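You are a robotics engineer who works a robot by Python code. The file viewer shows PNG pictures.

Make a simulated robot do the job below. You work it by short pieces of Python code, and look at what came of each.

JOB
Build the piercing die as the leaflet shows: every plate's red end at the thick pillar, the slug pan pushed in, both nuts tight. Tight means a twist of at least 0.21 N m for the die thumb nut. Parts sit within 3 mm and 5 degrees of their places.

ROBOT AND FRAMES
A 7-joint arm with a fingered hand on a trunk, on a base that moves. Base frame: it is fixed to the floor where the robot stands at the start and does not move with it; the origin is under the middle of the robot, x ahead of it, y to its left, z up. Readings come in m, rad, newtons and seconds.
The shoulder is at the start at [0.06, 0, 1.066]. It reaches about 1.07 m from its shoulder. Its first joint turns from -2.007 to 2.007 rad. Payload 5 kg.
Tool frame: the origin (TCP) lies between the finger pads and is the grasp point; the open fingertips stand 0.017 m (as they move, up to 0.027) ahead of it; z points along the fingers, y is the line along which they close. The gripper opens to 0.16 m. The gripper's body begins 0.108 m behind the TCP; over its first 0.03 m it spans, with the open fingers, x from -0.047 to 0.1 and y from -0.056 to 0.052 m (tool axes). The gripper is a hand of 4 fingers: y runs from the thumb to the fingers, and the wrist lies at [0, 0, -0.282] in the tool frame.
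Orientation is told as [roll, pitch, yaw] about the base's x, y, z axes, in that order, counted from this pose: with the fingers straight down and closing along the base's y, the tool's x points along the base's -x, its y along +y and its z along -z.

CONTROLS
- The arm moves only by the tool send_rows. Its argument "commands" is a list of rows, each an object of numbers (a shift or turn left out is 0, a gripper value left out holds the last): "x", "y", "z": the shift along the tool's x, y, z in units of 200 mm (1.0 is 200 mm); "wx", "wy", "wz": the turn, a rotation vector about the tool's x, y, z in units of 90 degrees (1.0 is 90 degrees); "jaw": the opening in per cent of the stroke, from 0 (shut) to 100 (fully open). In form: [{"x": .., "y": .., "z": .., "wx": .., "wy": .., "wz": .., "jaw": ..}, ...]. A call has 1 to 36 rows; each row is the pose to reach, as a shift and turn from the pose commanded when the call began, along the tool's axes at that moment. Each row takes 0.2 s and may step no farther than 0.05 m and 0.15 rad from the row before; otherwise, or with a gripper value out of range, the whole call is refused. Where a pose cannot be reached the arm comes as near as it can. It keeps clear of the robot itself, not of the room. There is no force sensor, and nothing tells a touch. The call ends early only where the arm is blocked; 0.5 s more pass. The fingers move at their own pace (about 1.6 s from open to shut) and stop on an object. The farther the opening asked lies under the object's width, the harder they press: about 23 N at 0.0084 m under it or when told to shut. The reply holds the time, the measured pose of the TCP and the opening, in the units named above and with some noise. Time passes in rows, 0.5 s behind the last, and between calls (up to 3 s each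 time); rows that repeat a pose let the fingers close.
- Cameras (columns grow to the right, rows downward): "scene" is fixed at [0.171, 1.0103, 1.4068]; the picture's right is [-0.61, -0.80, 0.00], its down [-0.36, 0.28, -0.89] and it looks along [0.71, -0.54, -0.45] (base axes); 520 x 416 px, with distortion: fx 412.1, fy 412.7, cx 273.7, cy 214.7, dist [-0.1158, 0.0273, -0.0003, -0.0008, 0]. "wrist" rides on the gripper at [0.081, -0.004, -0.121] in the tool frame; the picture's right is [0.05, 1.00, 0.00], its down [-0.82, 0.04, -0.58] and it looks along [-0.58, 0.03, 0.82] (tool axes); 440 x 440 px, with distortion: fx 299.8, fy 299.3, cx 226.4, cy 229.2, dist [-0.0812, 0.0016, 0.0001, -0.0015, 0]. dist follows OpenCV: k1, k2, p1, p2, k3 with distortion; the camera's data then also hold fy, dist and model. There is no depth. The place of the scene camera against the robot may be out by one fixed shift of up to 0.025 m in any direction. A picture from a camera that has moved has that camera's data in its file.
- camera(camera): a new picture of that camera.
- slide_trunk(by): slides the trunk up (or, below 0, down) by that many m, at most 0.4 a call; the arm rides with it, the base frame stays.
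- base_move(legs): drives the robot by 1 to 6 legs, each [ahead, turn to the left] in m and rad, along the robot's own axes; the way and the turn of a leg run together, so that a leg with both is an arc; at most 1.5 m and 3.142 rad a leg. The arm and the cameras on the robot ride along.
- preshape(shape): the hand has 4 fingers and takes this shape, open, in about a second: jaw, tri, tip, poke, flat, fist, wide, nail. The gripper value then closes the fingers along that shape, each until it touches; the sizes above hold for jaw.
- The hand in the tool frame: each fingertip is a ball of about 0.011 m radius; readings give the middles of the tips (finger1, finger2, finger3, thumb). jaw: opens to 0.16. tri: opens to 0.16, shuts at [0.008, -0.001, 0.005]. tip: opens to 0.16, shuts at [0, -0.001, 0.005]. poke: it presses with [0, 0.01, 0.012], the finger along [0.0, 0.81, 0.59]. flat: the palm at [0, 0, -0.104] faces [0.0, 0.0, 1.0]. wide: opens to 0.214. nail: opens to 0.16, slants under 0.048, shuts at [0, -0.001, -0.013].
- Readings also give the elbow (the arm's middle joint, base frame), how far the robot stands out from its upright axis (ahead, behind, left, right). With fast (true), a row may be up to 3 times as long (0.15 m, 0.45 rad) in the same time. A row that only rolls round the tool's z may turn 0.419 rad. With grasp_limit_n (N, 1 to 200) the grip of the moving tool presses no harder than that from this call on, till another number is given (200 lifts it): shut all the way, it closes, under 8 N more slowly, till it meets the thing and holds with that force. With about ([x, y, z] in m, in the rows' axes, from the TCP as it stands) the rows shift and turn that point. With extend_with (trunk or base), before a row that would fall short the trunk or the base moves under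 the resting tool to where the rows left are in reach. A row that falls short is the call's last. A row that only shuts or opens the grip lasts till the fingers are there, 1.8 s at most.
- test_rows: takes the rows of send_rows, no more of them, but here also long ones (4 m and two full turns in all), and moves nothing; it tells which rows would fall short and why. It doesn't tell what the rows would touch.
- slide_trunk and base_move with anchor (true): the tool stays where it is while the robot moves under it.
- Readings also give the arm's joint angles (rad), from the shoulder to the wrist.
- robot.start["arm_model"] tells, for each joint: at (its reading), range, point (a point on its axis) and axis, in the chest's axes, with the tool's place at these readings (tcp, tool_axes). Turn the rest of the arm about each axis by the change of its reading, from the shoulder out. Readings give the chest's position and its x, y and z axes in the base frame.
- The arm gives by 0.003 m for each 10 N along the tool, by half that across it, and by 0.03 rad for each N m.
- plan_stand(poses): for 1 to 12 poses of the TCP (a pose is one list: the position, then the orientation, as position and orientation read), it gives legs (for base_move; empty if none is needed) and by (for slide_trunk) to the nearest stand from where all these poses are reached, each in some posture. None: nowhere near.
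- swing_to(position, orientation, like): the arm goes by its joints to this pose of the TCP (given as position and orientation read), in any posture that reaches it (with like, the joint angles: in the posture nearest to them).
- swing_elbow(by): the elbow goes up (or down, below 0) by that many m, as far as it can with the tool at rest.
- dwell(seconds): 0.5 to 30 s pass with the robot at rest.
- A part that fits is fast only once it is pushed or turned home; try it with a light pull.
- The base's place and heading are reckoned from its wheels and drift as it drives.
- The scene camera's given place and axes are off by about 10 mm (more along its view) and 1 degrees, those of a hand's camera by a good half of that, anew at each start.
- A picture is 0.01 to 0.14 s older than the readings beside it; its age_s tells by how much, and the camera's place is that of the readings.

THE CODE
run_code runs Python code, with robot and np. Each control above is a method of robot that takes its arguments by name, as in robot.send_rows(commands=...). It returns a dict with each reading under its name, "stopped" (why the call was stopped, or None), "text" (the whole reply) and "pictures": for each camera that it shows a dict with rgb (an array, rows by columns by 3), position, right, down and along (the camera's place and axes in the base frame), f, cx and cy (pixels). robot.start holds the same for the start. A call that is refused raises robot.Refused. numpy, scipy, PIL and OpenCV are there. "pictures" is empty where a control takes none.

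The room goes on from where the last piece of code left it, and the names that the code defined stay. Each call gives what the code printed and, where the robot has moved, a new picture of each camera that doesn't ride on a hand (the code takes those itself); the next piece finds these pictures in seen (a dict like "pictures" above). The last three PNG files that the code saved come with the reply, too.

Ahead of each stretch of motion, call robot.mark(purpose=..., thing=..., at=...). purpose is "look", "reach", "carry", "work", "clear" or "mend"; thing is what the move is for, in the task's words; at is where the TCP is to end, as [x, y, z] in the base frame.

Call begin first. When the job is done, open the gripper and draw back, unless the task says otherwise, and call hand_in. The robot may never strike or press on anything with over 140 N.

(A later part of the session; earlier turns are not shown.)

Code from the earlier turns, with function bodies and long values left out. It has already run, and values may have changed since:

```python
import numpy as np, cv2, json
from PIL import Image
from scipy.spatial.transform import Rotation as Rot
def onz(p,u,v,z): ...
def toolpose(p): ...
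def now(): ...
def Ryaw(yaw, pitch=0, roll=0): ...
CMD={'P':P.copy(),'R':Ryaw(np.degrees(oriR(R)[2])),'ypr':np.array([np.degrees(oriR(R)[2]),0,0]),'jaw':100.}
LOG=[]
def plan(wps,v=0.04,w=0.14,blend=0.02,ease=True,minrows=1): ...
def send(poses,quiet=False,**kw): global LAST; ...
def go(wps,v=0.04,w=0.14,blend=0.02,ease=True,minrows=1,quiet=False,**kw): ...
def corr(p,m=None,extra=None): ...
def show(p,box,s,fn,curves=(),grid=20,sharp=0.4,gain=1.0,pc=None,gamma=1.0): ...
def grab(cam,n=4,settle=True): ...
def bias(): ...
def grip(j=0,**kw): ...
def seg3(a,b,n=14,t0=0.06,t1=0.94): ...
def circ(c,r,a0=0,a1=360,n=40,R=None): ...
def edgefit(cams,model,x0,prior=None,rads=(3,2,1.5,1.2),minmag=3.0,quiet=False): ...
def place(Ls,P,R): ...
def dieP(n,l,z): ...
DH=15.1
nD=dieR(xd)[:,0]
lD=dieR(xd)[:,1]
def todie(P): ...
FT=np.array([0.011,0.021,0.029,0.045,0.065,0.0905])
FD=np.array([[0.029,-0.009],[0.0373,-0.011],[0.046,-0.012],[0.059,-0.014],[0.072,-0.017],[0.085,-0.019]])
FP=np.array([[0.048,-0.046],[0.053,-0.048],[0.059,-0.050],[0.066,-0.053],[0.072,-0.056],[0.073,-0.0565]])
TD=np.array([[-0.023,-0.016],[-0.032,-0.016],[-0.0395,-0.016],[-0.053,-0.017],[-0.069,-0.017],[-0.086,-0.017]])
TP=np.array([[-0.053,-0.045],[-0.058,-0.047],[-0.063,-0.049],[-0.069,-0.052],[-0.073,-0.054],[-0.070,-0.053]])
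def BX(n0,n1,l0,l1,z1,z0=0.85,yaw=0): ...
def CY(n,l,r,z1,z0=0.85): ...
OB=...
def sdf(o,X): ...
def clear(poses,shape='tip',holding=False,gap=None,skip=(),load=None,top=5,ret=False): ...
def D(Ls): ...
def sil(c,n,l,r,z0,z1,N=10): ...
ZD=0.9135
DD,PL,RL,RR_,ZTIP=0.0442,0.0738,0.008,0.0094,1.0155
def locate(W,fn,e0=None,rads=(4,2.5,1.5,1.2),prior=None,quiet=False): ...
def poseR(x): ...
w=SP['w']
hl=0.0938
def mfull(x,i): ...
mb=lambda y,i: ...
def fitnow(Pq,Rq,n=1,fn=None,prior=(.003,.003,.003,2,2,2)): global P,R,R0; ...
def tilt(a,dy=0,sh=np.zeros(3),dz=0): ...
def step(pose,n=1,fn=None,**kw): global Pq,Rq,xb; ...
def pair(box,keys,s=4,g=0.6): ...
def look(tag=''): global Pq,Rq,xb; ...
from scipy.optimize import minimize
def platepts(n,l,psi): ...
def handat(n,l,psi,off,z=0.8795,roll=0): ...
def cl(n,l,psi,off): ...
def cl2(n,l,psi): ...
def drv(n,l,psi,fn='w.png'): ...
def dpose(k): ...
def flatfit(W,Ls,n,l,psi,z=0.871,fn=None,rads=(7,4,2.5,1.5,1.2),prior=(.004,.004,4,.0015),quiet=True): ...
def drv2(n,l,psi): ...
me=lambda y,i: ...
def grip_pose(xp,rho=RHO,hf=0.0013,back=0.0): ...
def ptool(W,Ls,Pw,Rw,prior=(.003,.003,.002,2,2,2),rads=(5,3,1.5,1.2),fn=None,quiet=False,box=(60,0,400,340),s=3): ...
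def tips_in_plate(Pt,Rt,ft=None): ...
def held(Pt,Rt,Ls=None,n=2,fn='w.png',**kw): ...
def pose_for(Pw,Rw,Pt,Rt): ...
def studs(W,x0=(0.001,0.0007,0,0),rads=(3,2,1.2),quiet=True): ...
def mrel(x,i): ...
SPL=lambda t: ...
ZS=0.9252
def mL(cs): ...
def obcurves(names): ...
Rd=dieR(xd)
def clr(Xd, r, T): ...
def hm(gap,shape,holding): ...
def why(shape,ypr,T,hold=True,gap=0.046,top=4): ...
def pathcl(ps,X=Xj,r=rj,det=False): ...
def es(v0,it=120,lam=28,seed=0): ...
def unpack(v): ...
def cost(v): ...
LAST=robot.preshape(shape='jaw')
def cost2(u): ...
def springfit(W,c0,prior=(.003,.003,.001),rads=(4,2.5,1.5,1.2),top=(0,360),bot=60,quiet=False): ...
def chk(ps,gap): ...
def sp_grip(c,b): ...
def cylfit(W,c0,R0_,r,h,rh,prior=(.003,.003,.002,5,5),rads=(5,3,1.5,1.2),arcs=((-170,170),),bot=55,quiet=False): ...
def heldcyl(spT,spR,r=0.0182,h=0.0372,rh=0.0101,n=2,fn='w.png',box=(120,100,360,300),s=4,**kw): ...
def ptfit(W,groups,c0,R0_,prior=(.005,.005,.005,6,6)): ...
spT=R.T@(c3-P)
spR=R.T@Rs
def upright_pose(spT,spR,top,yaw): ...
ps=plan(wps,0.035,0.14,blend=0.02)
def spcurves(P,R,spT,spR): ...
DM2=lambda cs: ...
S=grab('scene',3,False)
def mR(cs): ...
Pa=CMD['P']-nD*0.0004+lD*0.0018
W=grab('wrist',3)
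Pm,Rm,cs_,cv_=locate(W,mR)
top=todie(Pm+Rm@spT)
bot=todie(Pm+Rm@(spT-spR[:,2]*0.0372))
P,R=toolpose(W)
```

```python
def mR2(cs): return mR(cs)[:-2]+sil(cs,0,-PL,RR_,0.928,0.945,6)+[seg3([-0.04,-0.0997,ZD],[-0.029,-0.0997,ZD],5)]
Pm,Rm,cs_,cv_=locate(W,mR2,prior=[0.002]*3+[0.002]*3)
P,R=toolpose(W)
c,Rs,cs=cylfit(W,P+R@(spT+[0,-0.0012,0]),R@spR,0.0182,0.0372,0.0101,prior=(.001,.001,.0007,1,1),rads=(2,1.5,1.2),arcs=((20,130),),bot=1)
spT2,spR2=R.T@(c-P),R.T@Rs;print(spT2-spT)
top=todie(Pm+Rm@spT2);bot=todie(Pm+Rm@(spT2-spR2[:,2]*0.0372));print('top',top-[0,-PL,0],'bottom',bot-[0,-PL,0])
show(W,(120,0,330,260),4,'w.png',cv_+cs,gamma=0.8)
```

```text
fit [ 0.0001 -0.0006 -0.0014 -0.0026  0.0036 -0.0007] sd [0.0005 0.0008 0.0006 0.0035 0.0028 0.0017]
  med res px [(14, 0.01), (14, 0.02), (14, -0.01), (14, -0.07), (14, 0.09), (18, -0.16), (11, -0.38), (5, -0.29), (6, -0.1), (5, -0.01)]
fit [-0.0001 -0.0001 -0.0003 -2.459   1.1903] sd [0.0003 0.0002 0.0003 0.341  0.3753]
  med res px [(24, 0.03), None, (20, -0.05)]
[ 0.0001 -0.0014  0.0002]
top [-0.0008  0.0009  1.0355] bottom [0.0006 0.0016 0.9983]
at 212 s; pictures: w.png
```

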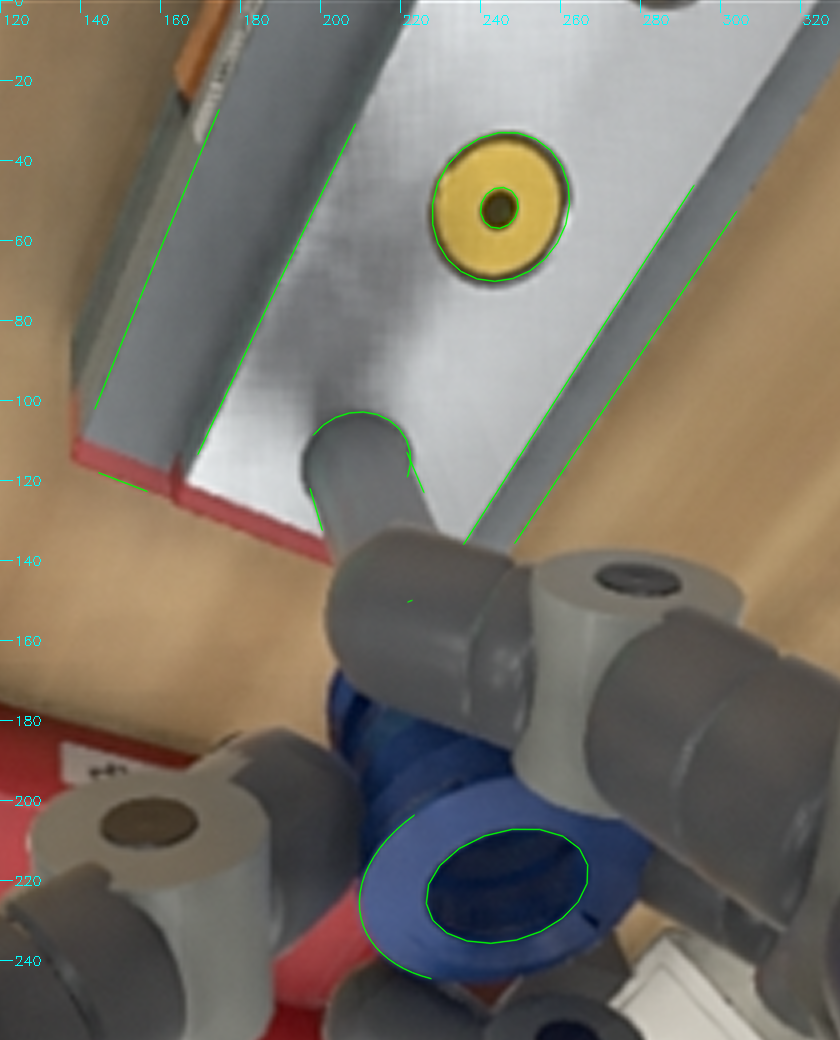

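```python
spT,spR=spT2,spR2
Pa=CMD['P']-lD*0.0012
go([(Pa-[0,0,0.003],None,0),(Pa-[0,0,0.036],None,0)],v=0.007,blend=0.002)
W=grab('wrist',2,False);P,R=toolpose(W)
show(W,(120,0,330,300),4,'w.png',spcurves(P,R,spT,spR)[:2]+D([circ([0,-PL,ZTIP],0.003)]),gamma=0.8)
```

```text
t 213.5 cmd [0.7154 0.5258 0.9946] [-50.      12.6248  13.991 ] | err mm [-0.5  0.2 -0.6] rot mrad [0.3 8.7 2.8] gap 0.0115
   q [-0.216, 0.244, 0.216, 2.178, -0.674, 0.616, 0.206] tips [[0.03, -0.0062, 0.0017], [0.0004, 0.0299, 0.006], [-0.0302, -0.0059, 0.0014], [-0.0001, -0.0236, 0.0037]] read-cam [0.9 0.4 0.8]
at 213 s; pictures: scene, w.png
```

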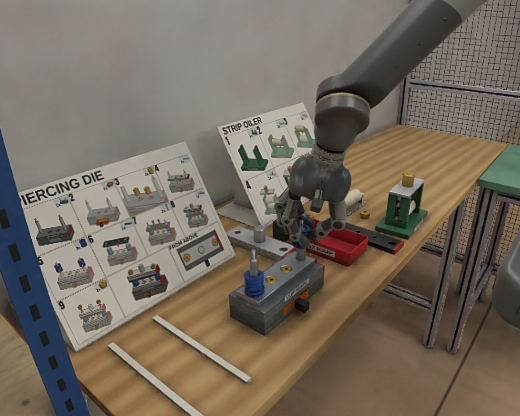

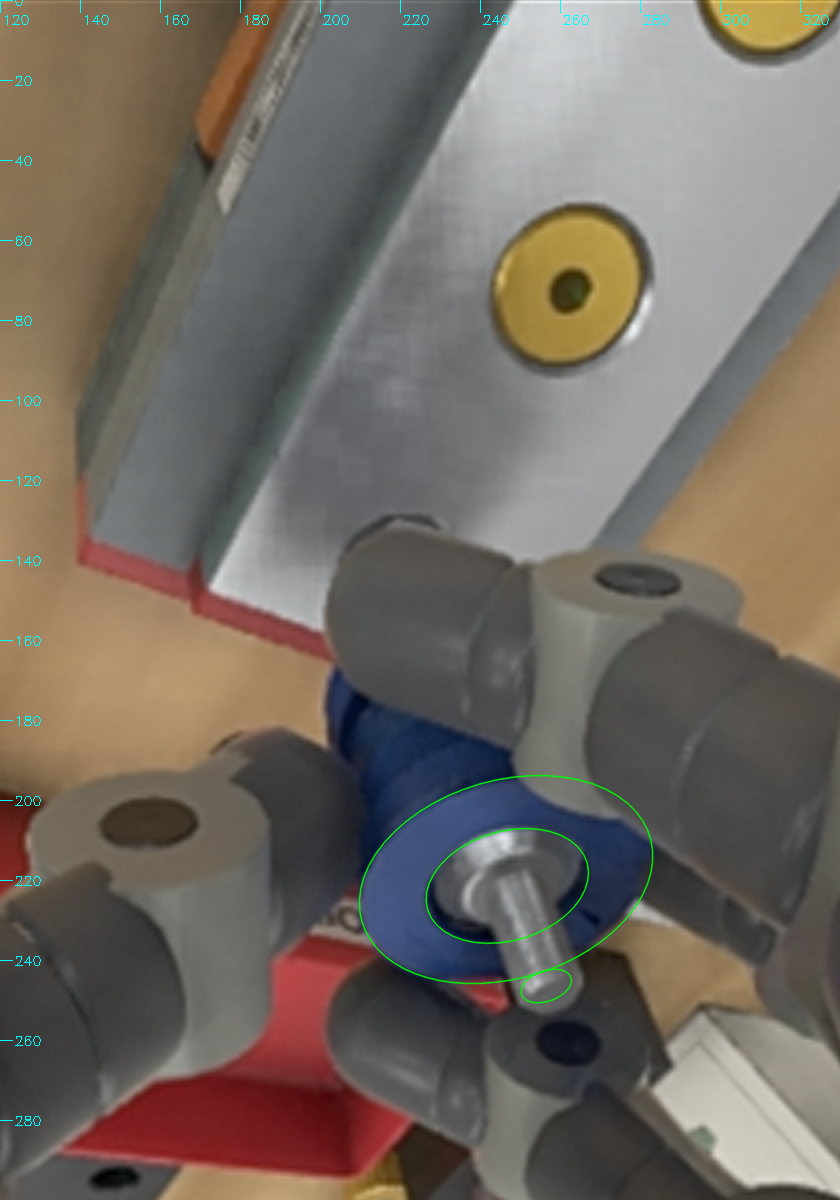

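```python
Pa=CMD['P']-[0,0,0.0345]
go([(Pa,None,0)],v=0.010)
robot.mark(purpose='clear',thing='second spring',at=(Pa+[0,0,0.1]).tolist())
grip(36)
W=grab('wrist',2,False);P,R=toolpose(W)
show(W,(120,0,330,340),3,'w.png',D([circ([0,-PL,0.9252+0.0372],0.0182),circ([0,-PL,0.9252],0.0182),circ([0,-PL,ZTIP],0.003)]),gamma=0.8)
print(LAST['fingertips'])
```

```text
t 214.8 cmd [0.7154 0.5258 0.9601] [-50.      12.6248  13.991 ] | err mm [ 0.   0.5 -0.2] rot mrad [0.9 6.  7.1] gap 0.0116
   q [-0.232, 0.311, 0.201, 2.199, -0.754, 0.531, 0.333] tips [[0.03, -0.0062, 0.0017], [-0.0003, 0.0307, 0.0059], [-0.0302, -0.0059, 0.0014], [-0.0008, -0.0238, 0.0039]] read-cam [ 0.5 -1.2  1.3]
t 216.5 cmd [0.7154 0.5258 0.9601] [-50.      12.6248  13.991 ] | err mm [-0.5 -0.1 -0.3] rot mrad [1.  4.4 2.4] gap 0.0588
   q [-0.234, 0.311, 0.197, 2.203, -0.759, 0.525, 0.344] tips [[0.03, 0.0382, 0.0064], [-0.0003, 0.0399, 0.0053], [-0.0304, 0.0397, 0.0058], [0.0004, -0.0423, 0.003]] read-cam [ 2.2 -0.5  1.3]
[[0.03, 0.0382, 0.0064], [-0.0003, 0.0399, 0.0053], [-0.0304, 0.0397, 0.0058], [0.0004, -0.0423, 0.003]]
at 217 s; pictures: scene, w.png
```

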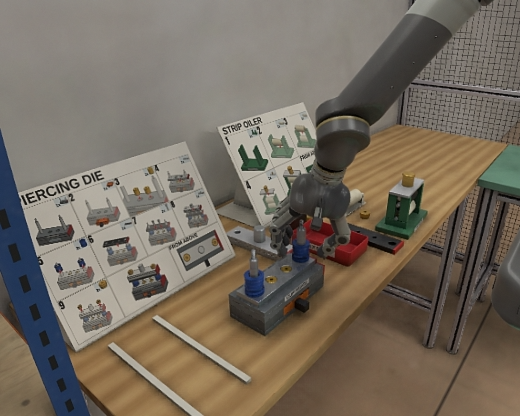

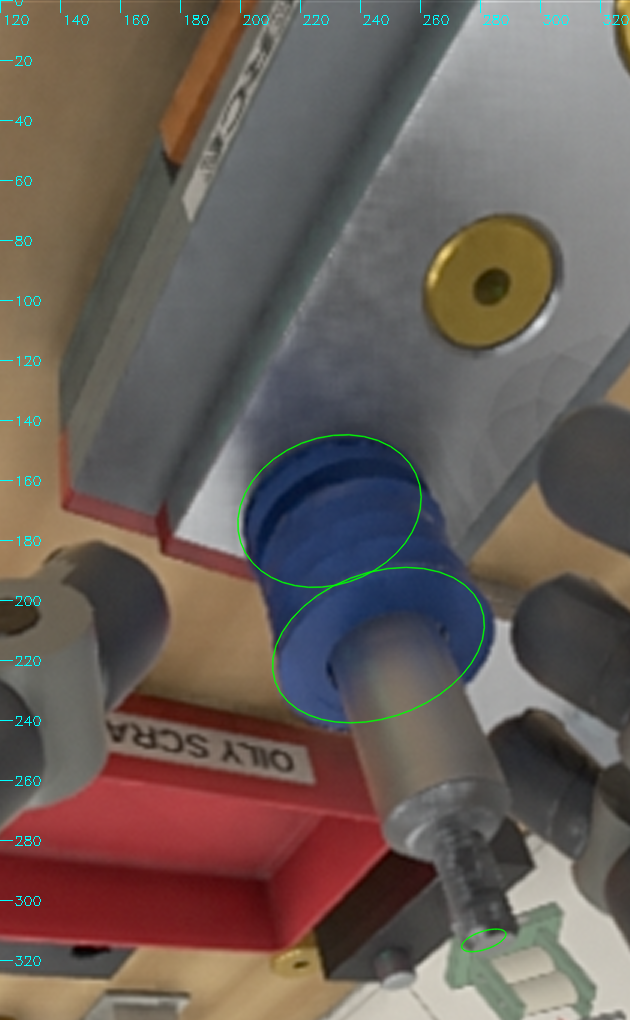

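```python
OB['spring2']=CY(0,-PL,0.0182,0.9625,z0=0.92);OB['spring1']=CY(0,PL,0.0182,0.9625,z0=0.92)
HB=dieP(-0.020,-0.346,0.945)
c0=CMD['P'].copy()
wps=[(c0+[0,0,0.085]-nD*0.004,[-55,8,9],45),(dieP(-0.018,-0.20,1.045),[-70,2,2],80),(HB,[DH-90,0,0],100)]
ps=plan(wps,0.045,0.14,blend=0.035);clear(ps,'jaw');clear(ps,'jaw',gap=0.058)
robot.mark(purpose='reach',thing='punch plate',at=dieP(-0.020,-0.346,0.88).tolist())
send(ps)
LAST=robot.preshape(shape='tip');CMD['jaw']=100
W=grab('wrist',3);show(W,(0,0,440,440),2,'w.png',gamma=0.75)
```

```text
clear: [('pilR', 15, 'f2', 0), ('spring2', 18, 'f2', 0), ('strip', 34, 'thumb', 0), ('bin', 34, 'f1', 9), ('cradle', 38, 'f3', 9)] rows 10
clear: [('pilR', 13, 'f2', 1), ('spring2', 17, 'thumb', 0), ('strip', 34, 'thumb', 0), ('bin', 34, 'f1', 9), ('die', 44, 'thumb', 0)] rows 10
t 219.7 cmd [0.7712 0.2617 0.945 ] [-74.9   0.    0. ] | err mm [-0.1  2.9 -1.5] rot mrad [ 0.4 -0.6  1.1] gap 0.1598
   q [0.328, 0.417, 0.079, 2.028, -0.262, 0.813, -0.445] tips [[0.0307, 0.0909, 0.0059], [0.0006, 0.0906, 0.0066], [-0.0302, 0.0905, 0.0075], [-0.0001, -0.0918, 0.0036]] read-cam [ 1.4 -1.3  0.1]
at 221 s; pictures: scene, w.png
```

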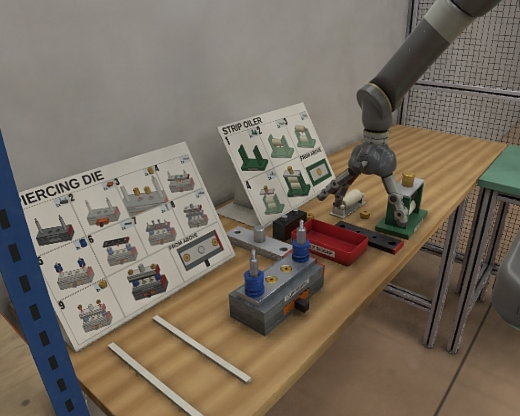

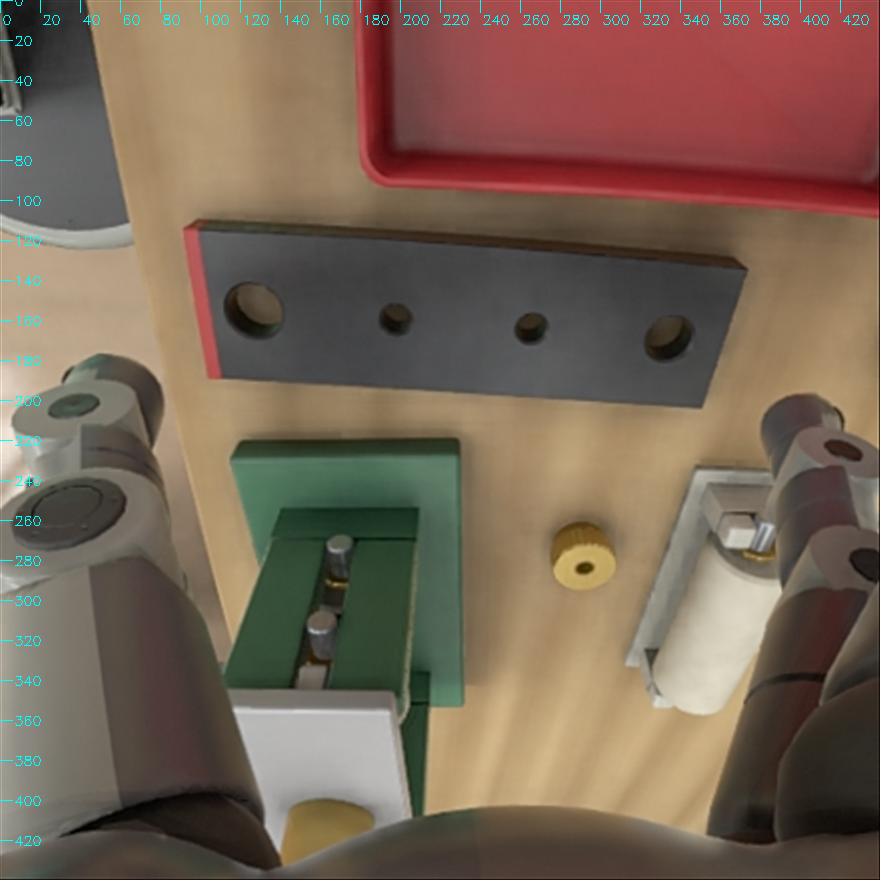

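```python
pc=corr(W);P,R=toolpose(W)
def mB(x,i):
    Ls=[seg3([-0.085,-w,0],[0.085,-w,0],20),seg3([-0.085,w,0],[0.085,w,0],20),seg3([-hl,-0.022,0],[-hl,0.022,0],8),seg3([hl,-0.022,0],[hl,0.022,0],8),circ([0.0735,0,0],x[4]),circ([-0.0735,0,0],x[5]),circ([0.0239,0,0],x[6],n=20),circ([-0.0239,0,0],x[6],n=20)]
    return place(Ls,dieP(x[0],x[1],x[3]),Rot.from_euler('z',DH+90+x[2],degrees=True).as_matrix())
xB=edgefit([pc],mB,[-0.0203,-0.3458,90,0.871,0.0107,0.0089,0.0058],prior=(.004,.004,3,.002,.001,.001,.001),rads=(6,3,1.5,1.2))
zb=xB[3]-0.012
for nm_,(u,v),z in(('bin rim front',(177.5,30),zb+0.039),('bin rim front',(180,75),zb+0.039),('bin rim side',(200,94.5),zb+0.039),('bin rim side',(430,107),zb+0.039),('oil base bottom L',(119,220.5),zb),('oil base bottom R',(229,219),zb),('oil base top L',(115.5,229),zb+0.014),('oil base top R',(229.5,228),zb+0.014),('upright foot L',(140,254),zb+0.014),('upright foot R',(209,254),zb+0.014),('oiler top plate',(197,346),0.974),('edge',(50,30),zb),('edge',(80,170),zb),('edge',(113,315),zb),('nut1 top',(292,283.5),0.876)):
    print(nm_,np.round(todie(onz(pc,u,v,z)),4))
show(W,(80,60,400,240),3,'w.png',mB(xB,0),gamma=0.6)
S=grab('scene',3,False);show(S,(280,195,430,285),7,'a.png',obcurves(['bin','oilbase','oiler']))
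```

```text
fit [-0.0197 -0.3441 89.3016  0.8735  0.0104  0.0092  0.006 ] sd [0.     0.     0.0351 0.0001 0.0001 0.     0.    ]
  med res px [(20, 0.4), (20, -0.19), (8, 0.04), (8, -0.1), (40, 0.04), (32, -0.02), (20, 0.26), (17, -0.1)]
bin rim front [-0.0511 -0.2654  0.9005]
bin rim front [-0.0503 -0.2861  0.9005]
bin rim side [-0.0399 -0.2954  0.9005]
bin rim side [ 0.0887 -0.2919  0.9005]
oil base bottom L [-0.1115 -0.4064  0.8615]
oil base bottom R [-0.0185 -0.3995  0.8615]
oil base top L [-0.1099 -0.4053  0.8755]
oil base top R [-0.0181 -0.3989  0.8755]
upright foot L [-0.0928 -0.4305  0.8755]
upright foot R [-0.0339 -0.4268  0.8755]
oiler top plate [-0.0353 -0.4112  0.974 ]
edge [-0.1358 -0.2669  0.8615]
edge [-0.1352 -0.3611  0.8615]
edge [-0.1385 -0.5329  0.8615]
nut1 top [ 0.0426 -0.4571  0.876 ]
at 221 s; pictures: w.png, a.png
```

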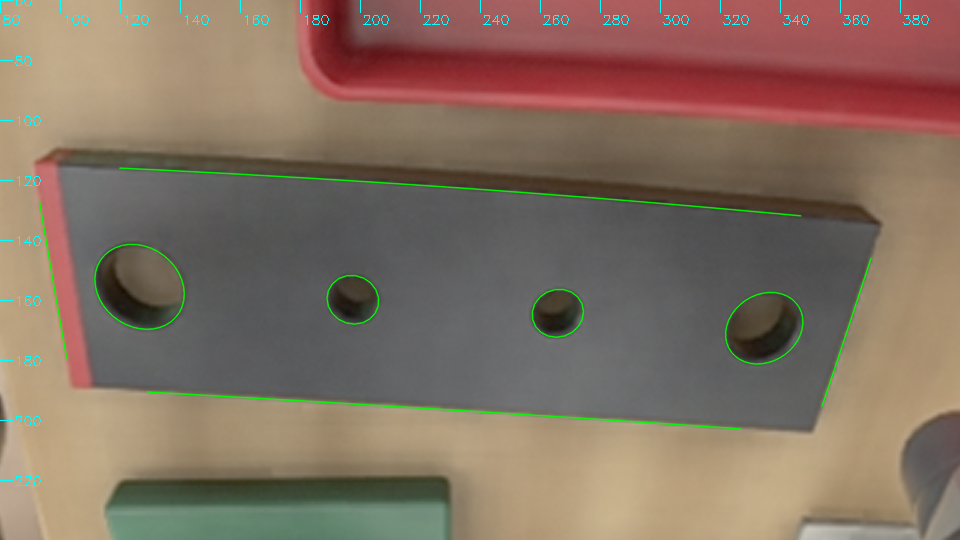

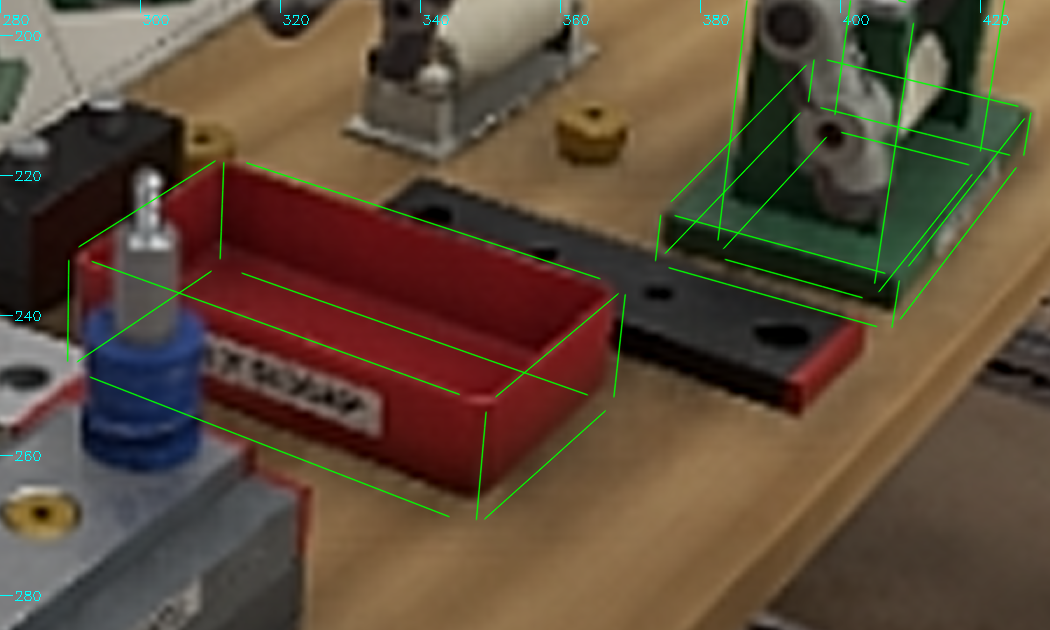

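```python
OB['oilbase']=BX(-0.1115-0.003,-0.0185+0.006,-0.582,-0.403,0.874,yaw=4.2);OB['oilbase']=BX(-0.106,-0.012,-0.579,-0.403,0.874,yaw=4.2)
OB['oiler']=BX(-0.092,-0.028,-0.563,-0.425,0.974,yaw=4.2);OB['oiltop']=BX(-0.095,-0.025,-0.575,-0.411,0.976,z0=0.962,yaw=4.2)
OB['bin']=BX(-0.0515,0.119,-0.296,-0.196,0.899)
def handB(n,l,psi,z=0.8835):
    return dieP(n,l,z),np.array([DH-180+psi,0,0])
HB_,HBr,HBn=hm(0.123,'tip',False)
def clB(n,l,psi,top=2):
    X,a=platepts(n,l,psi)
    ds=[(sdf(OB[k],X).min(),k) for k in('bin','oilbase','die')]+[(n+0.132,'com')]
    Pp_,ypr=handB(n,l,psi);Xh=(Pp_+HB_@Ryaw(*ypr).T-dieP(0,0,0))@Rd
    for k in('bin','oiler','oiltop','oilbase','cup','nut1'):
        d=sdf(OB[k],Xh)-HBr;ds.append((d.min(),k+':'+HBn[d.argmin()]))
    return sorted(ds)[:top]
print([(round(d*1e3,1),k) for d,k in clB(-0.0197,-0.3441,89.3,4)])
x=np.array([-0.03,-0.345]);KB=[]
for psi in range(90,-1,-10):
    f=lambda x:-min(clB(*x,psi)[0][0],0.016)
    best=min((minimize(f,x+d,method='Nelder-Mead',options=dict(xatol=3e-4,fatol=2e-4,initial_simplex=x+d+np.array([[0,0],[-.005,0],[0,.005]]))) for d in(np.zeros(2),np.array([-0.02,0.01]),np.array([-0.005,0.02]))),key=lambda s:s.fun)
    x=best.x;KB.append([psi,*x]);print(psi,np.round(x,4),[(round(d*1e3,1),k) for d,k in clB(*x,psi,3)])
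```

```text
[(np.float64(8.6), 'bin:f1'), (np.float64(20.3), 'bin'), (np.float64(28.2), 'oiltop:palm'), (np.float64(28.3), 'oilbase')]
90 [-0.0375 -0.355 ] [(np.float64(17.5), 'oilbase'), (np.float64(18.0), 'bin:f1'), (np.float64(19.7), 'oiltop:palm')]
80 [-0.0375 -0.35  ] [(np.float64(18.4), 'oilbase'), (np.float64(23.4), 'bin'), (np.float64(23.5), 'oiltop:palm')]
70 [-0.0365 -0.3473] [(np.float64(15.8), 'bin'), (np.float64(15.8), 'oilbase'), (np.float64(19.0), 'oiltop:f3')]
60 [-0.0364 -0.3471] [(np.float64(9.4), 'oilbase'), (np.float64(9.4), 'bin'), (np.float64(10.9), 'oiltop:f3')]
50 [-0.0361 -0.3469] [(np.float64(2.3), 'oilbase'), (np.float64(2.3), 'bin'), (np.float64(3.2), 'oiltop:f3')]
40 [-0.0512 -0.3281] [(np.float64(-4.0), 'bin'), (np.float64(-3.9), 'oilbase'), (np.float64(-2.2), 'oiltop:f3')]
30 [-0.0619 -0.3092] [(np.float64(-7.7), 'bin'), (np.float64(-7.7), 'oiler:f3'), (np.float64(-2.8), 'oilbase')]
20 [-0.1132 -0.2654] [(np.float64(16.5), 'oilbase:f3'), (np.float64(18.8), 'com'), (np.float64(20.1), 'bin')]
10 [-0.1132 -0.2654] [(np.float64(18.0), 'oilbase:f3'), (np.float64(18.8), 'com'), (np.float64(28.1), 'bin')]
0 [-0.1132 -0.2654] [(np.float64(17.2), 'oilbase:f1'), (np.float64(18.8), 'com'), (np.float64(25.0), 'oiler:f1')]
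at 221 s; pictures: none, as the robot has not moved
```

```python
for psi in range(80,-1,-10):
    best=[]
    for n in np.arange(-0.118,-0.05,0.004):
        for l in np.arange(-0.35,-0.22,0.004):
            d=clB(n,l,psi,1)[0];best.append((min(d[0],0.016)-0.02*abs(n+0.09)-0.01*abs(l+0.33),n,l))
    b=max(best);print(psi,np.round(b[1:],3),[(round(d*1e3,1),k) for d,k in clB(b[1],b[2],psi,3)])
```

```text
80 [-0.09  -0.334] [(np.float64(16.7), 'bin'), (np.float64(18.6), 'bin:f1'), (np.float64(21.0), 'oiltop:f3')]
70 [-0.098 -0.326] [(np.float64(16.0), 'oilbase'), (np.float64(16.7), 'bin'), (np.float64(18.5), 'oiltop:f3')]
60 [-0.106 -0.314] [(np.float64(14.1), 'oilbase:f3'), (np.float64(15.5), 'bin'), (np.float64(16.6), 'oilbase')]
50 [-0.118 -0.294] [(np.float64(13.8), 'bin'), (np.float64(13.8), 'oilbase:f3'), (np.float64(14.0), 'com')]
40 [-0.118 -0.282] [(np.float64(14.0), 'com'), (np.float64(14.2), 'oilbase:f3'), (np.float64(14.6), 'bin')]
30 [-0.114 -0.274] [(np.float64(14.4), 'oilbase:f3'), (np.float64(15.8), 'bin'), (np.float64(17.8), 'oiler:f3')]
20 [-0.11  -0.266] [(np.float64(16.1), 'oilbase:f3'), (np.float64(17.3), 'bin'), (np.float64(22.0), 'com')]
10 [-0.102 -0.266] [(np.float64(16.3), 'oilbase:f3'), (np.float64(17.2), 'bin'), (np.float64(24.6), 'oiler:f3')]
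0 [-0.098 -0.266] [(np.float64(16.5), 'oilbase:f1'), (np.float64(19.1), 'bin'), (np.float64(23.3), 'oiler:f1')]
at 221 s; pictures: none, as the robot has not moved
```

```python
b=bias();Rb_=Rot.from_euler('z',DH+90+xB[2],degrees=True).as_matrix();aB=Rb_[:,0]
yB=DH-180+xB[2]
G=dieP(xB[0],xB[1],0.8735)-aB*0.001-b;G[2]=0.903
CMD['jaw']=77
go([(G,[yB,0,0.4],77)],v=0.012)
W=grab('wrist',3);P,R=toolpose(W)
def mB2(x,i):
    Ls=[seg3([-0.085,-w,0],[0.085,-w,0],20),seg3([-0.045,w,0],[0.05,w,0],14),circ([0.0239,0,0],0.006,n=20),circ([-0.0239,0,0],0.006,n=20)]
    return place(Ls,dieP(x[0],x[1],x[3]),Rot.from_euler('z',DH+90+x[2],degrees=True).as_matrix())
def fitB(W,x0,fn='w.png',rads=(6,3,1.5,1.2),quiet=True):
    x=edgefit([corr(W)],mB2,x0,prior=(.004,.004,3,.002),rads=rads,quiet=quiet)
    P,R=toolpose(W);c=dieP(x[0],x[1],x[3]);a=Rot.from_euler('z',DH+90+x[2],degrees=True).apply([1,0,0])
    print('plate',np.round(x,4),'holes in tool',np.round(R.T@(c+a*0.0735-P),4),np.round(R.T@(c-a*0.0735-P),4))
    if fn: show(W,(0,40,440,340),2,fn,mB2(x,0),gamma=0.6)
    return x
xb_=fitB(W,xB[:4])
```

```text
t 222.8 cmd [0.7722 0.2608 0.903 ] [-75.5984   0.       0.4   ] | err mm [-0.9 -0.5 -1.2] rot mrad [ 0.1 -1.4  3.4] gap 0.1231
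   q [0.328, 0.496, 0.07, 2.044, -0.234, 0.691, -0.403] tips [[0.0303, 0.1252, -0.015], [-0.0003, 0.0725, 0.0068], [-0.0292, 0.1161, -0.0064], [0.0003, -0.0746, 0.0047]] read-cam [1.7 0.4 0.8]
plate [-0.0203 -0.3456 89.2068  0.8726] holes in tool [ 0.0021 -0.0738  0.0286] [0.0013 0.0732 0.0298]
at 223 s; pictures: scene, w.png
```

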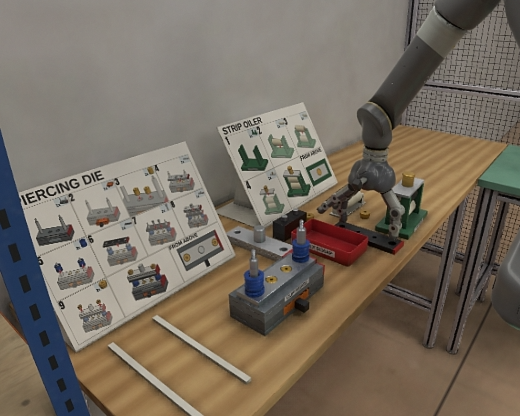

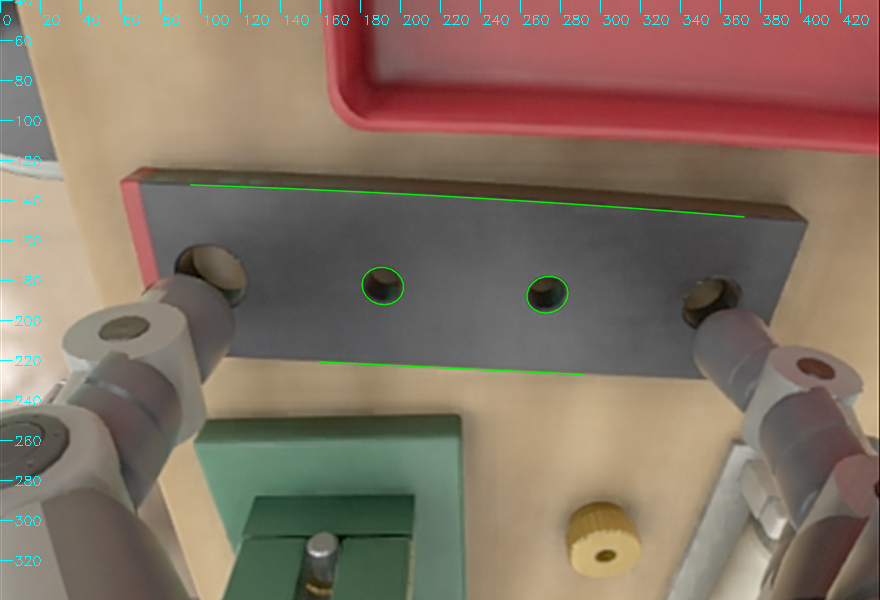

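```python
import inspect
W=grab('wrist',3)
xb_=fitB(W,xb_,fn='w.png')
S=grab('scene',3)
Image.fromarray(cv2.resize(S['rgb'].astype(np.uint8),None,fx=2,fy=2,interpolation=cv2.INTER_CUBIC)).save('s.png')
print(LAST['fingertips'], bias())
```

```text
plate [-0.0203 -0.3456 89.2038  0.8726] holes in tool [ 0.002  -0.0738  0.0286] [0.0013 0.0732 0.0298]
[[0.0303, 0.1252, -0.015], [-0.0003, 0.0725, 0.0068], [-0.0292, 0.1161, -0.0064], [0.0003, -0.0746, 0.0047]] [-0.0009 -0.0005 -0.0012]
at 223 s; pictures: w.png, s.png
```

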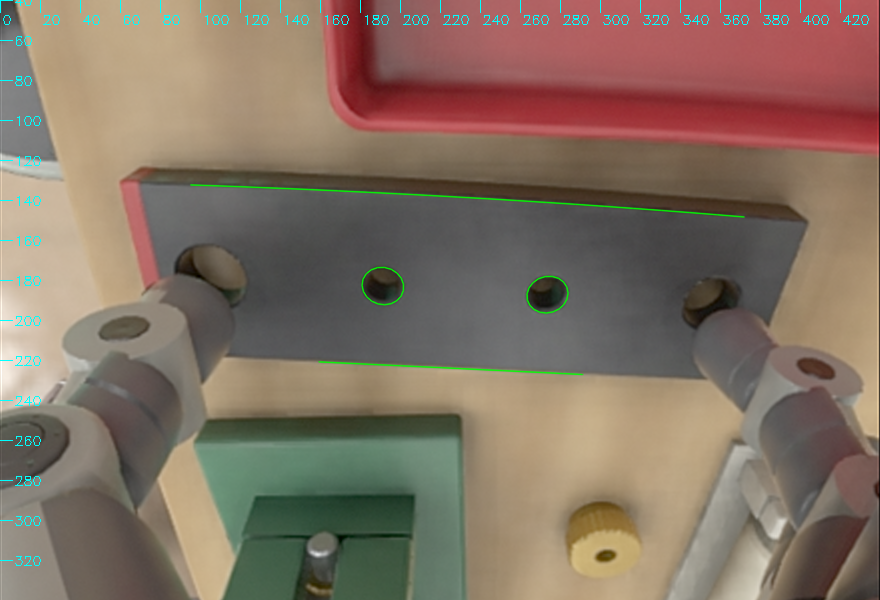

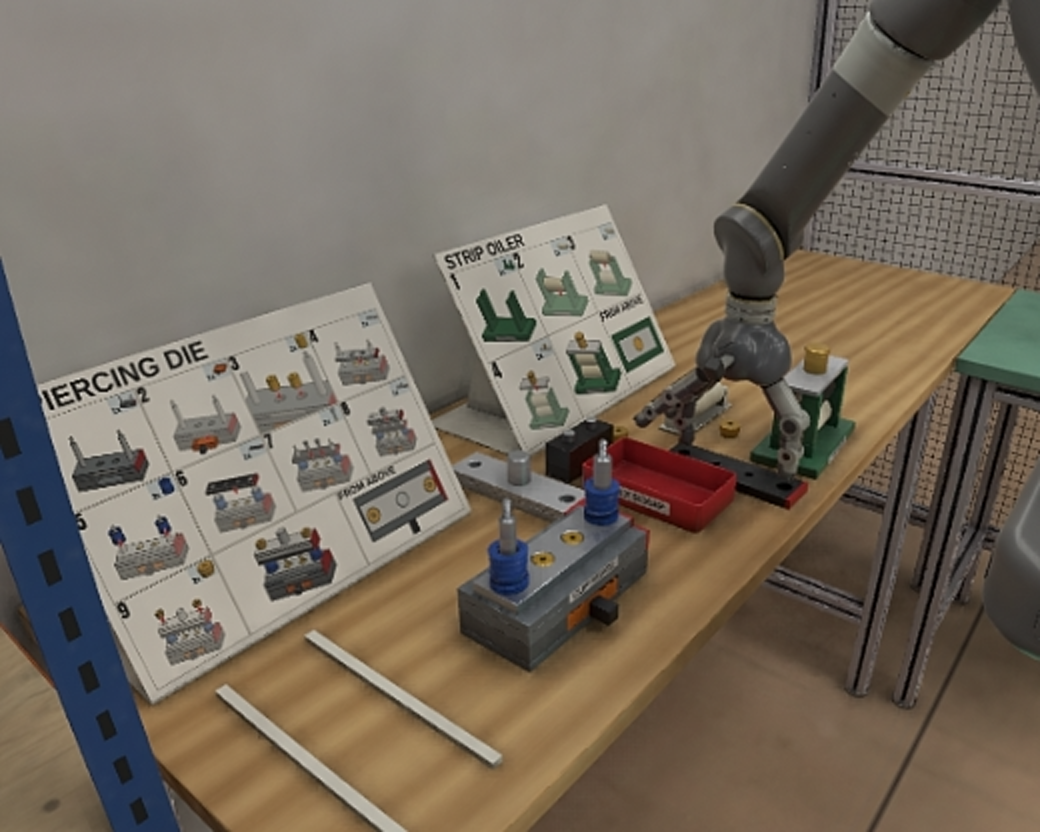

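```python
P,R=now()
tg=CMD['P']+R@np.array([0.0016,0.0007,0.0178])
robot.mark(purpose='reach',thing='punch plate',at=tg.tolist())
go([(tg,None,None)],v=0.008)
W=grab('wrist',3)
xb_=fitB(W,xb_,fn='w.png')
print(todie(now()[0]))
```

```text
t 223.9 cmd [0.7726 0.2626 0.8852] [-75.5984   0.       0.4   ] | err mm [ 1.1 -1.5  3.7] rot mrad [-8.5 16.9  5.5] gap 0.1232
   q [0.333, 0.538, 0.086, 2.025, -0.264, 0.689, -0.374] tips [[0.0303, 0.1252, -0.015], [-0.0003, 0.0725, 0.0068], [-0.0295, 0.1229, -0.0126], [0.0003, -0.0743, 0.0036]] read-cam [ 1.7  0.3 -0.3]
plate [-0.0197 -0.3462 89.2218  0.873 ] holes in tool [ 0.0015 -0.0753  0.0168] [0.0005 0.0717 0.0151]
[-0.0177 -0.3472  0.8889]
at 224 s; pictures: scene, w.png
```

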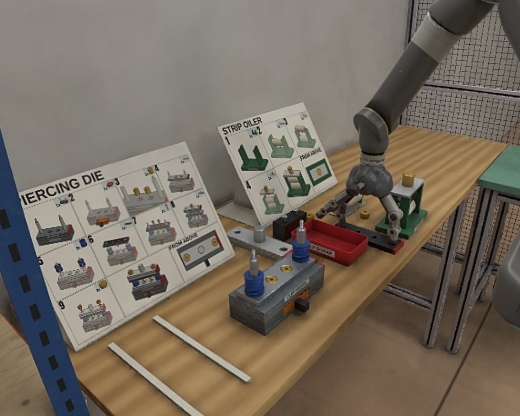

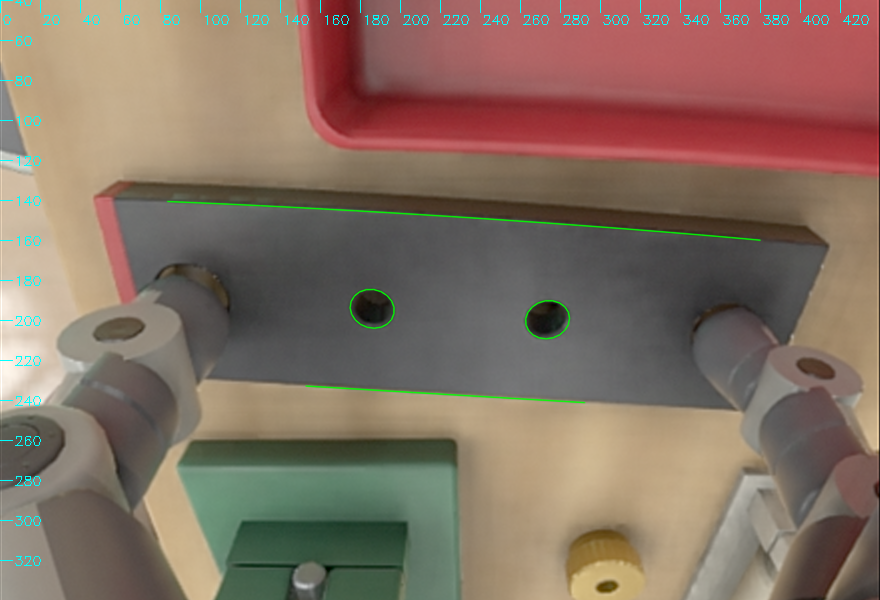

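```python
print(FT,TD,TP,FD,FP,sep='\n')
S=grab('scene',8)
show(S,(330,195,420,265),10,'s.png',gamma=0.6)
W=grab('wrist',6)
a=show(W,(50,150,150,250),6,None,gamma=0.5);b=show(W,(320,160,420,260),6,None,gamma=0.5)
Image.fromarray(np.hstack([a,b])).save('w.png')
```

```text
[0.011  0.021  0.029  0.045  0.065  0.0905]
[[-0.023  -0.016 ]
 [-0.032  -0.016 ]
 [-0.0395 -0.016 ]
 [-0.053  -0.017 ]
 [-0.069  -0.017 ]
 [-0.086  -0.017 ]]
[[-0.053 -0.045]
 [-0.058 -0.047]
 [-0.063 -0.049]
 [-0.069 -0.052]
 [-0.073 -0.054]
 [-0.07  -0.053]]
[[ 0.029  -0.009 ]
 [ 0.0373 -0.011 ]
 [ 0.046  -0.012 ]
 [ 0.059  -0.014 ]
 [ 0.072  -0.017 ]
 [ 0.085  -0.019 ]]
[[ 0.048  -0.046 ]
 [ 0.053  -0.048 ]
 [ 0.059  -0.05  ]
 [ 0.066  -0.053 ]
 [ 0.072  -0.056 ]
 [ 0.073  -0.0565]]
at 224 s; pictures: s.png, w.png
```

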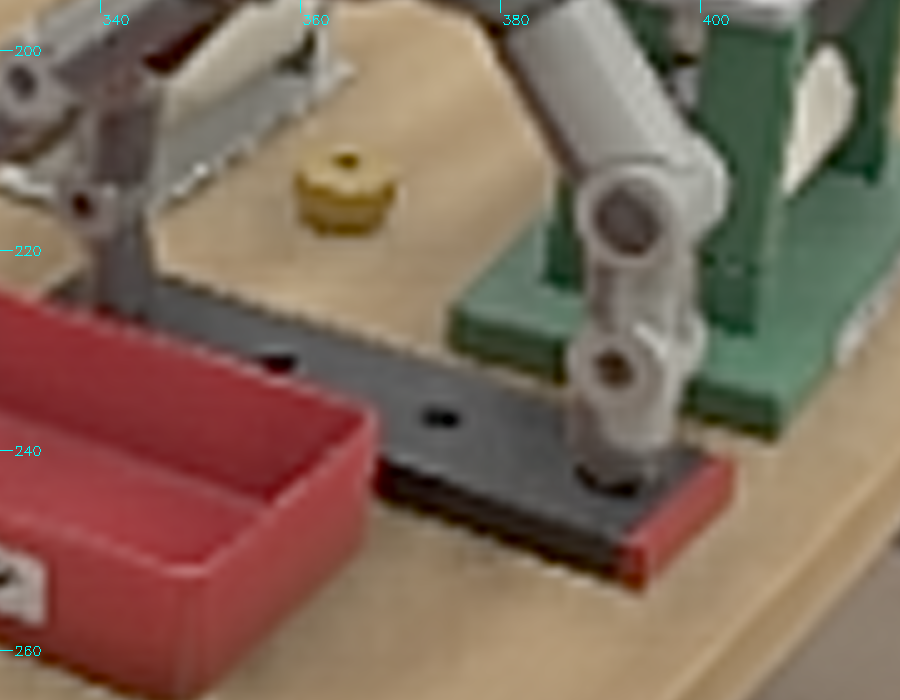

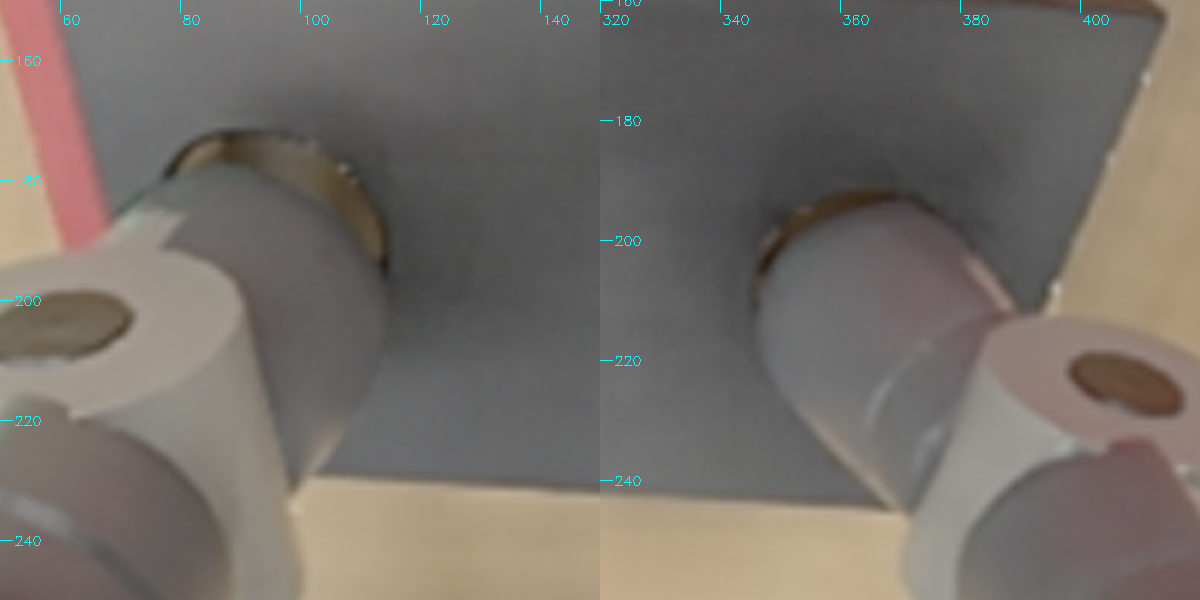

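```python
tg=CMD['P']+np.array([0,0,0.0075])
robot.mark(purpose='reach',thing='punch plate',at=tg.tolist())
send([(tg,CMD['ypr'].copy(),77.0),(tg,CMD['ypr'].copy(),74.8)])
W=grab('wrist',3)
xb_=fitB(W,xb_,fn='w.png')
print(todie(now()[0]))
```

```text
t 224.8 cmd [0.7726 0.2626 0.8927] [-75.5984   0.       0.4   ] | err mm [-0.2 -1.4 -1.5] rot mrad [-0.8  0.5  2.5] gap 0.1172
   q [0.344, 0.518, 0.091, 2.044, -0.25, 0.667, -0.375] tips [[0.03, 0.1237, -0.0136], [-0.0004, 0.0665, 0.0072], [-0.0298, 0.1207, -0.0106], [-0.0008, -0.0704, 0.0039]] read-cam [ 0.3 -1.2  2.3]
plate [-0.0197 -0.3458 89.1818  0.8715] holes in tool [ 0.0013 -0.0743  0.0192] [0.0006 0.0727 0.0202]
[-0.019  -0.3468  0.8912]
at 225 s; pictures: scene, w.png
```

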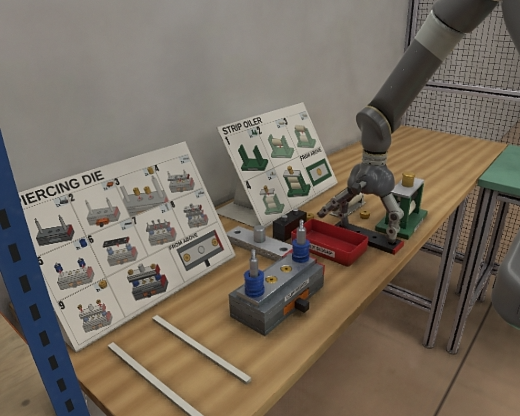

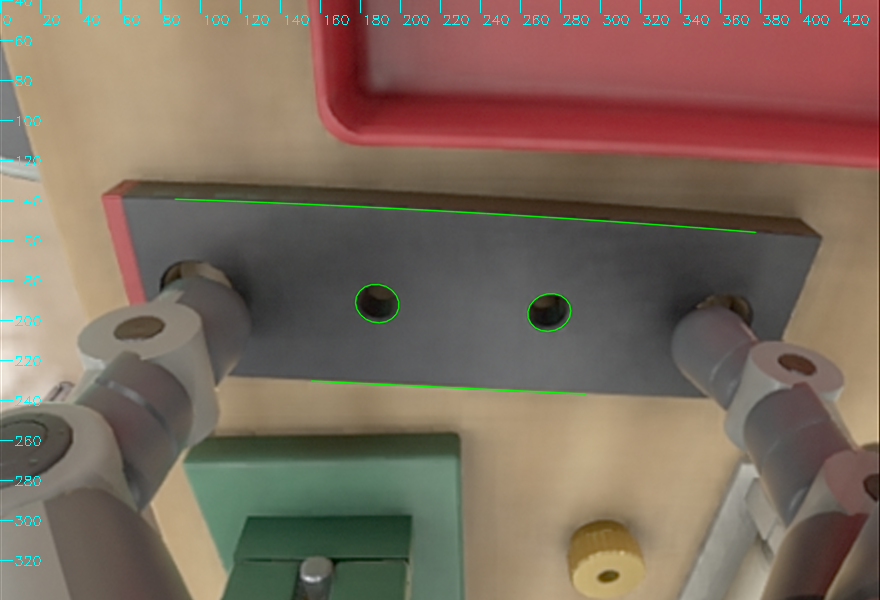

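```python
r=robot.camera(camera='wrist');print({k:v for k,v in r.items() if k not in('pictures',)})
for L in LOG[-4:]: print(L[4]['t'],L[4]['finger_gap'],L[4]['fingertips'])
```

```text
{'stopped': None, 'text': 'taken', 'taken': ''}
219.7 0.1598 [[0.0307, 0.0909, 0.0059], [0.0006, 0.0906, 0.0066], [-0.0302, 0.0905, 0.0075], [-0.0001, -0.0918, 0.0036]]
222.8 0.1231 [[0.0303, 0.1252, -0.015], [-0.0003, 0.0725, 0.0068], [-0.0292, 0.1161, -0.0064], [0.0003, -0.0746, 0.0047]]
223.9 0.1232 [[0.0303, 0.1252, -0.015], [-0.0003, 0.0725, 0.0068], [-0.0295, 0.1229, -0.0126], [0.0003, -0.0743, 0.0036]]
224.8 0.1172 [[0.03, 0.1237, -0.0136], [-0.0004, 0.0665, 0.0072], [-0.0298, 0.1207, -0.0106], [-0.0008, -0.0704, 0.0039]]
at 225 s; pictures: none, as the robot has not moved
```

```python
W=grab('wrist',6);P,R=toolpose(W);pc=corr(W)
def ballsil(pc,C,r,n=40,a0=0,a1=360):
    d=C-pc['position'];L=np.linalg.norm(d);d=d/L;u=pc['right']-d*(pc['right']@d);u/=np.linalg.norm(u);v=np.cross(d,u)
    rr=r*np.sqrt(1-(r/L)**2);c=C-d*r*r/L;t=np.radians(np.linspace(a0,a1,n))[:,None]
    return c+rr*(np.cos(t)*u+np.sin(t)*v)
ft=np.array(LAST['fingertips'])
cur=[ballsil(pc,P+R@ft[1],0.011),ballsil(pc,P+R@ft[3],0.013),(ballsil(pc,P+R@np.array([0,0.0705,0.006]),0.011),(255,0,0)),(ballsil(pc,P+R@np.array([0,-0.0725,0.004]),0.013),(255,0,0))]
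a=show(W,(50,150,150,250),6,None,cur,gamma=0.5);b=show(W,(320,160,420,260),6,None,cur,gamma=0.5)
Image.fromarray(np.hstack([a,b])).save('w.png')
xb_=fitB(W,xb_,fn=None)
```

```text
plate [-0.0197 -0.3458 89.1885  0.8714] holes in tool [ 0.0013 -0.0743  0.0193] [0.0006 0.0727 0.0202]
at 225 s; pictures: w.png
```

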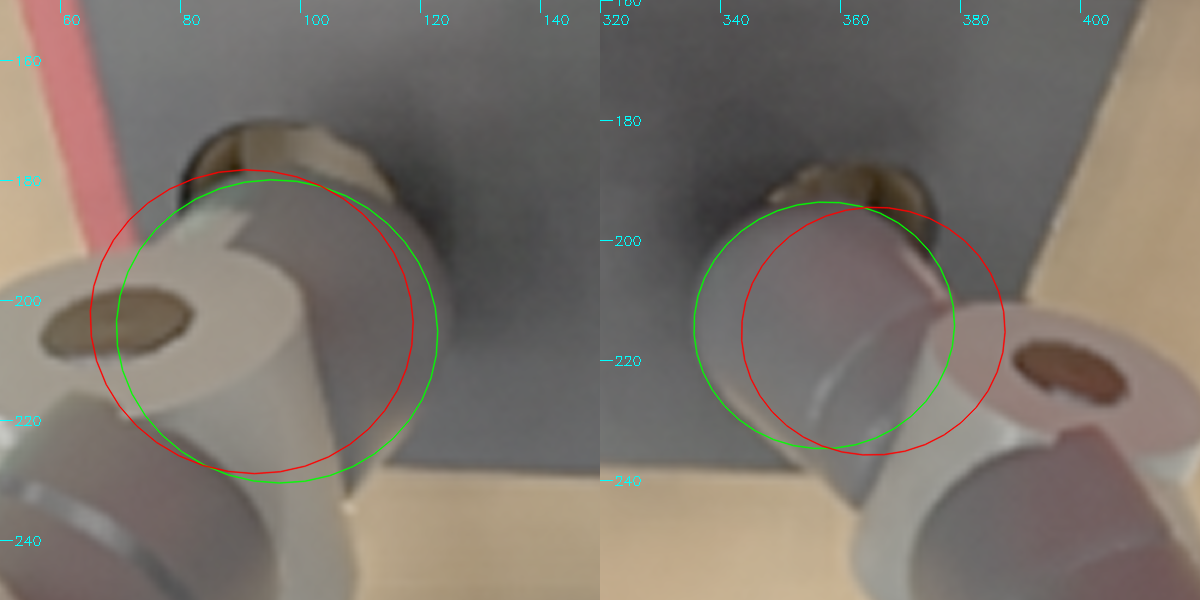

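```python
P,R=now()
tg=CMD['P']+R@np.array([0.0012,0.0003,0.0])
send([(tg,CMD['ypr'].copy(),75.4)]*2)
W=grab('wrist',3)
xb_=fitB(W,xb_,fn='w.png')
```

```text
t 225.4 cmd [0.7726 0.2638 0.8927] [-75.5984   0.       0.4   ] | err mm [-0.3 -1.  -1.4] rot mrad [-0.3  0.6  3. ] gap 0.1192
   q [0.34, 0.52, 0.091, 2.044, -0.25, 0.663, -0.372] tips [[0.0302, 0.1247, -0.0157], [-0.0004, 0.0704, 0.0065], [-0.0296, 0.1236, -0.0135], [-0.0007, -0.0733, 0.0038]] read-cam [1.2 0.1 1. ]
plate [-0.0199 -0.3459 89.1959  0.8728] holes in tool [-0.0004 -0.0748  0.0181] [-0.0011  0.0722  0.019 ]
at 225 s; pictures: scene, w.png
```

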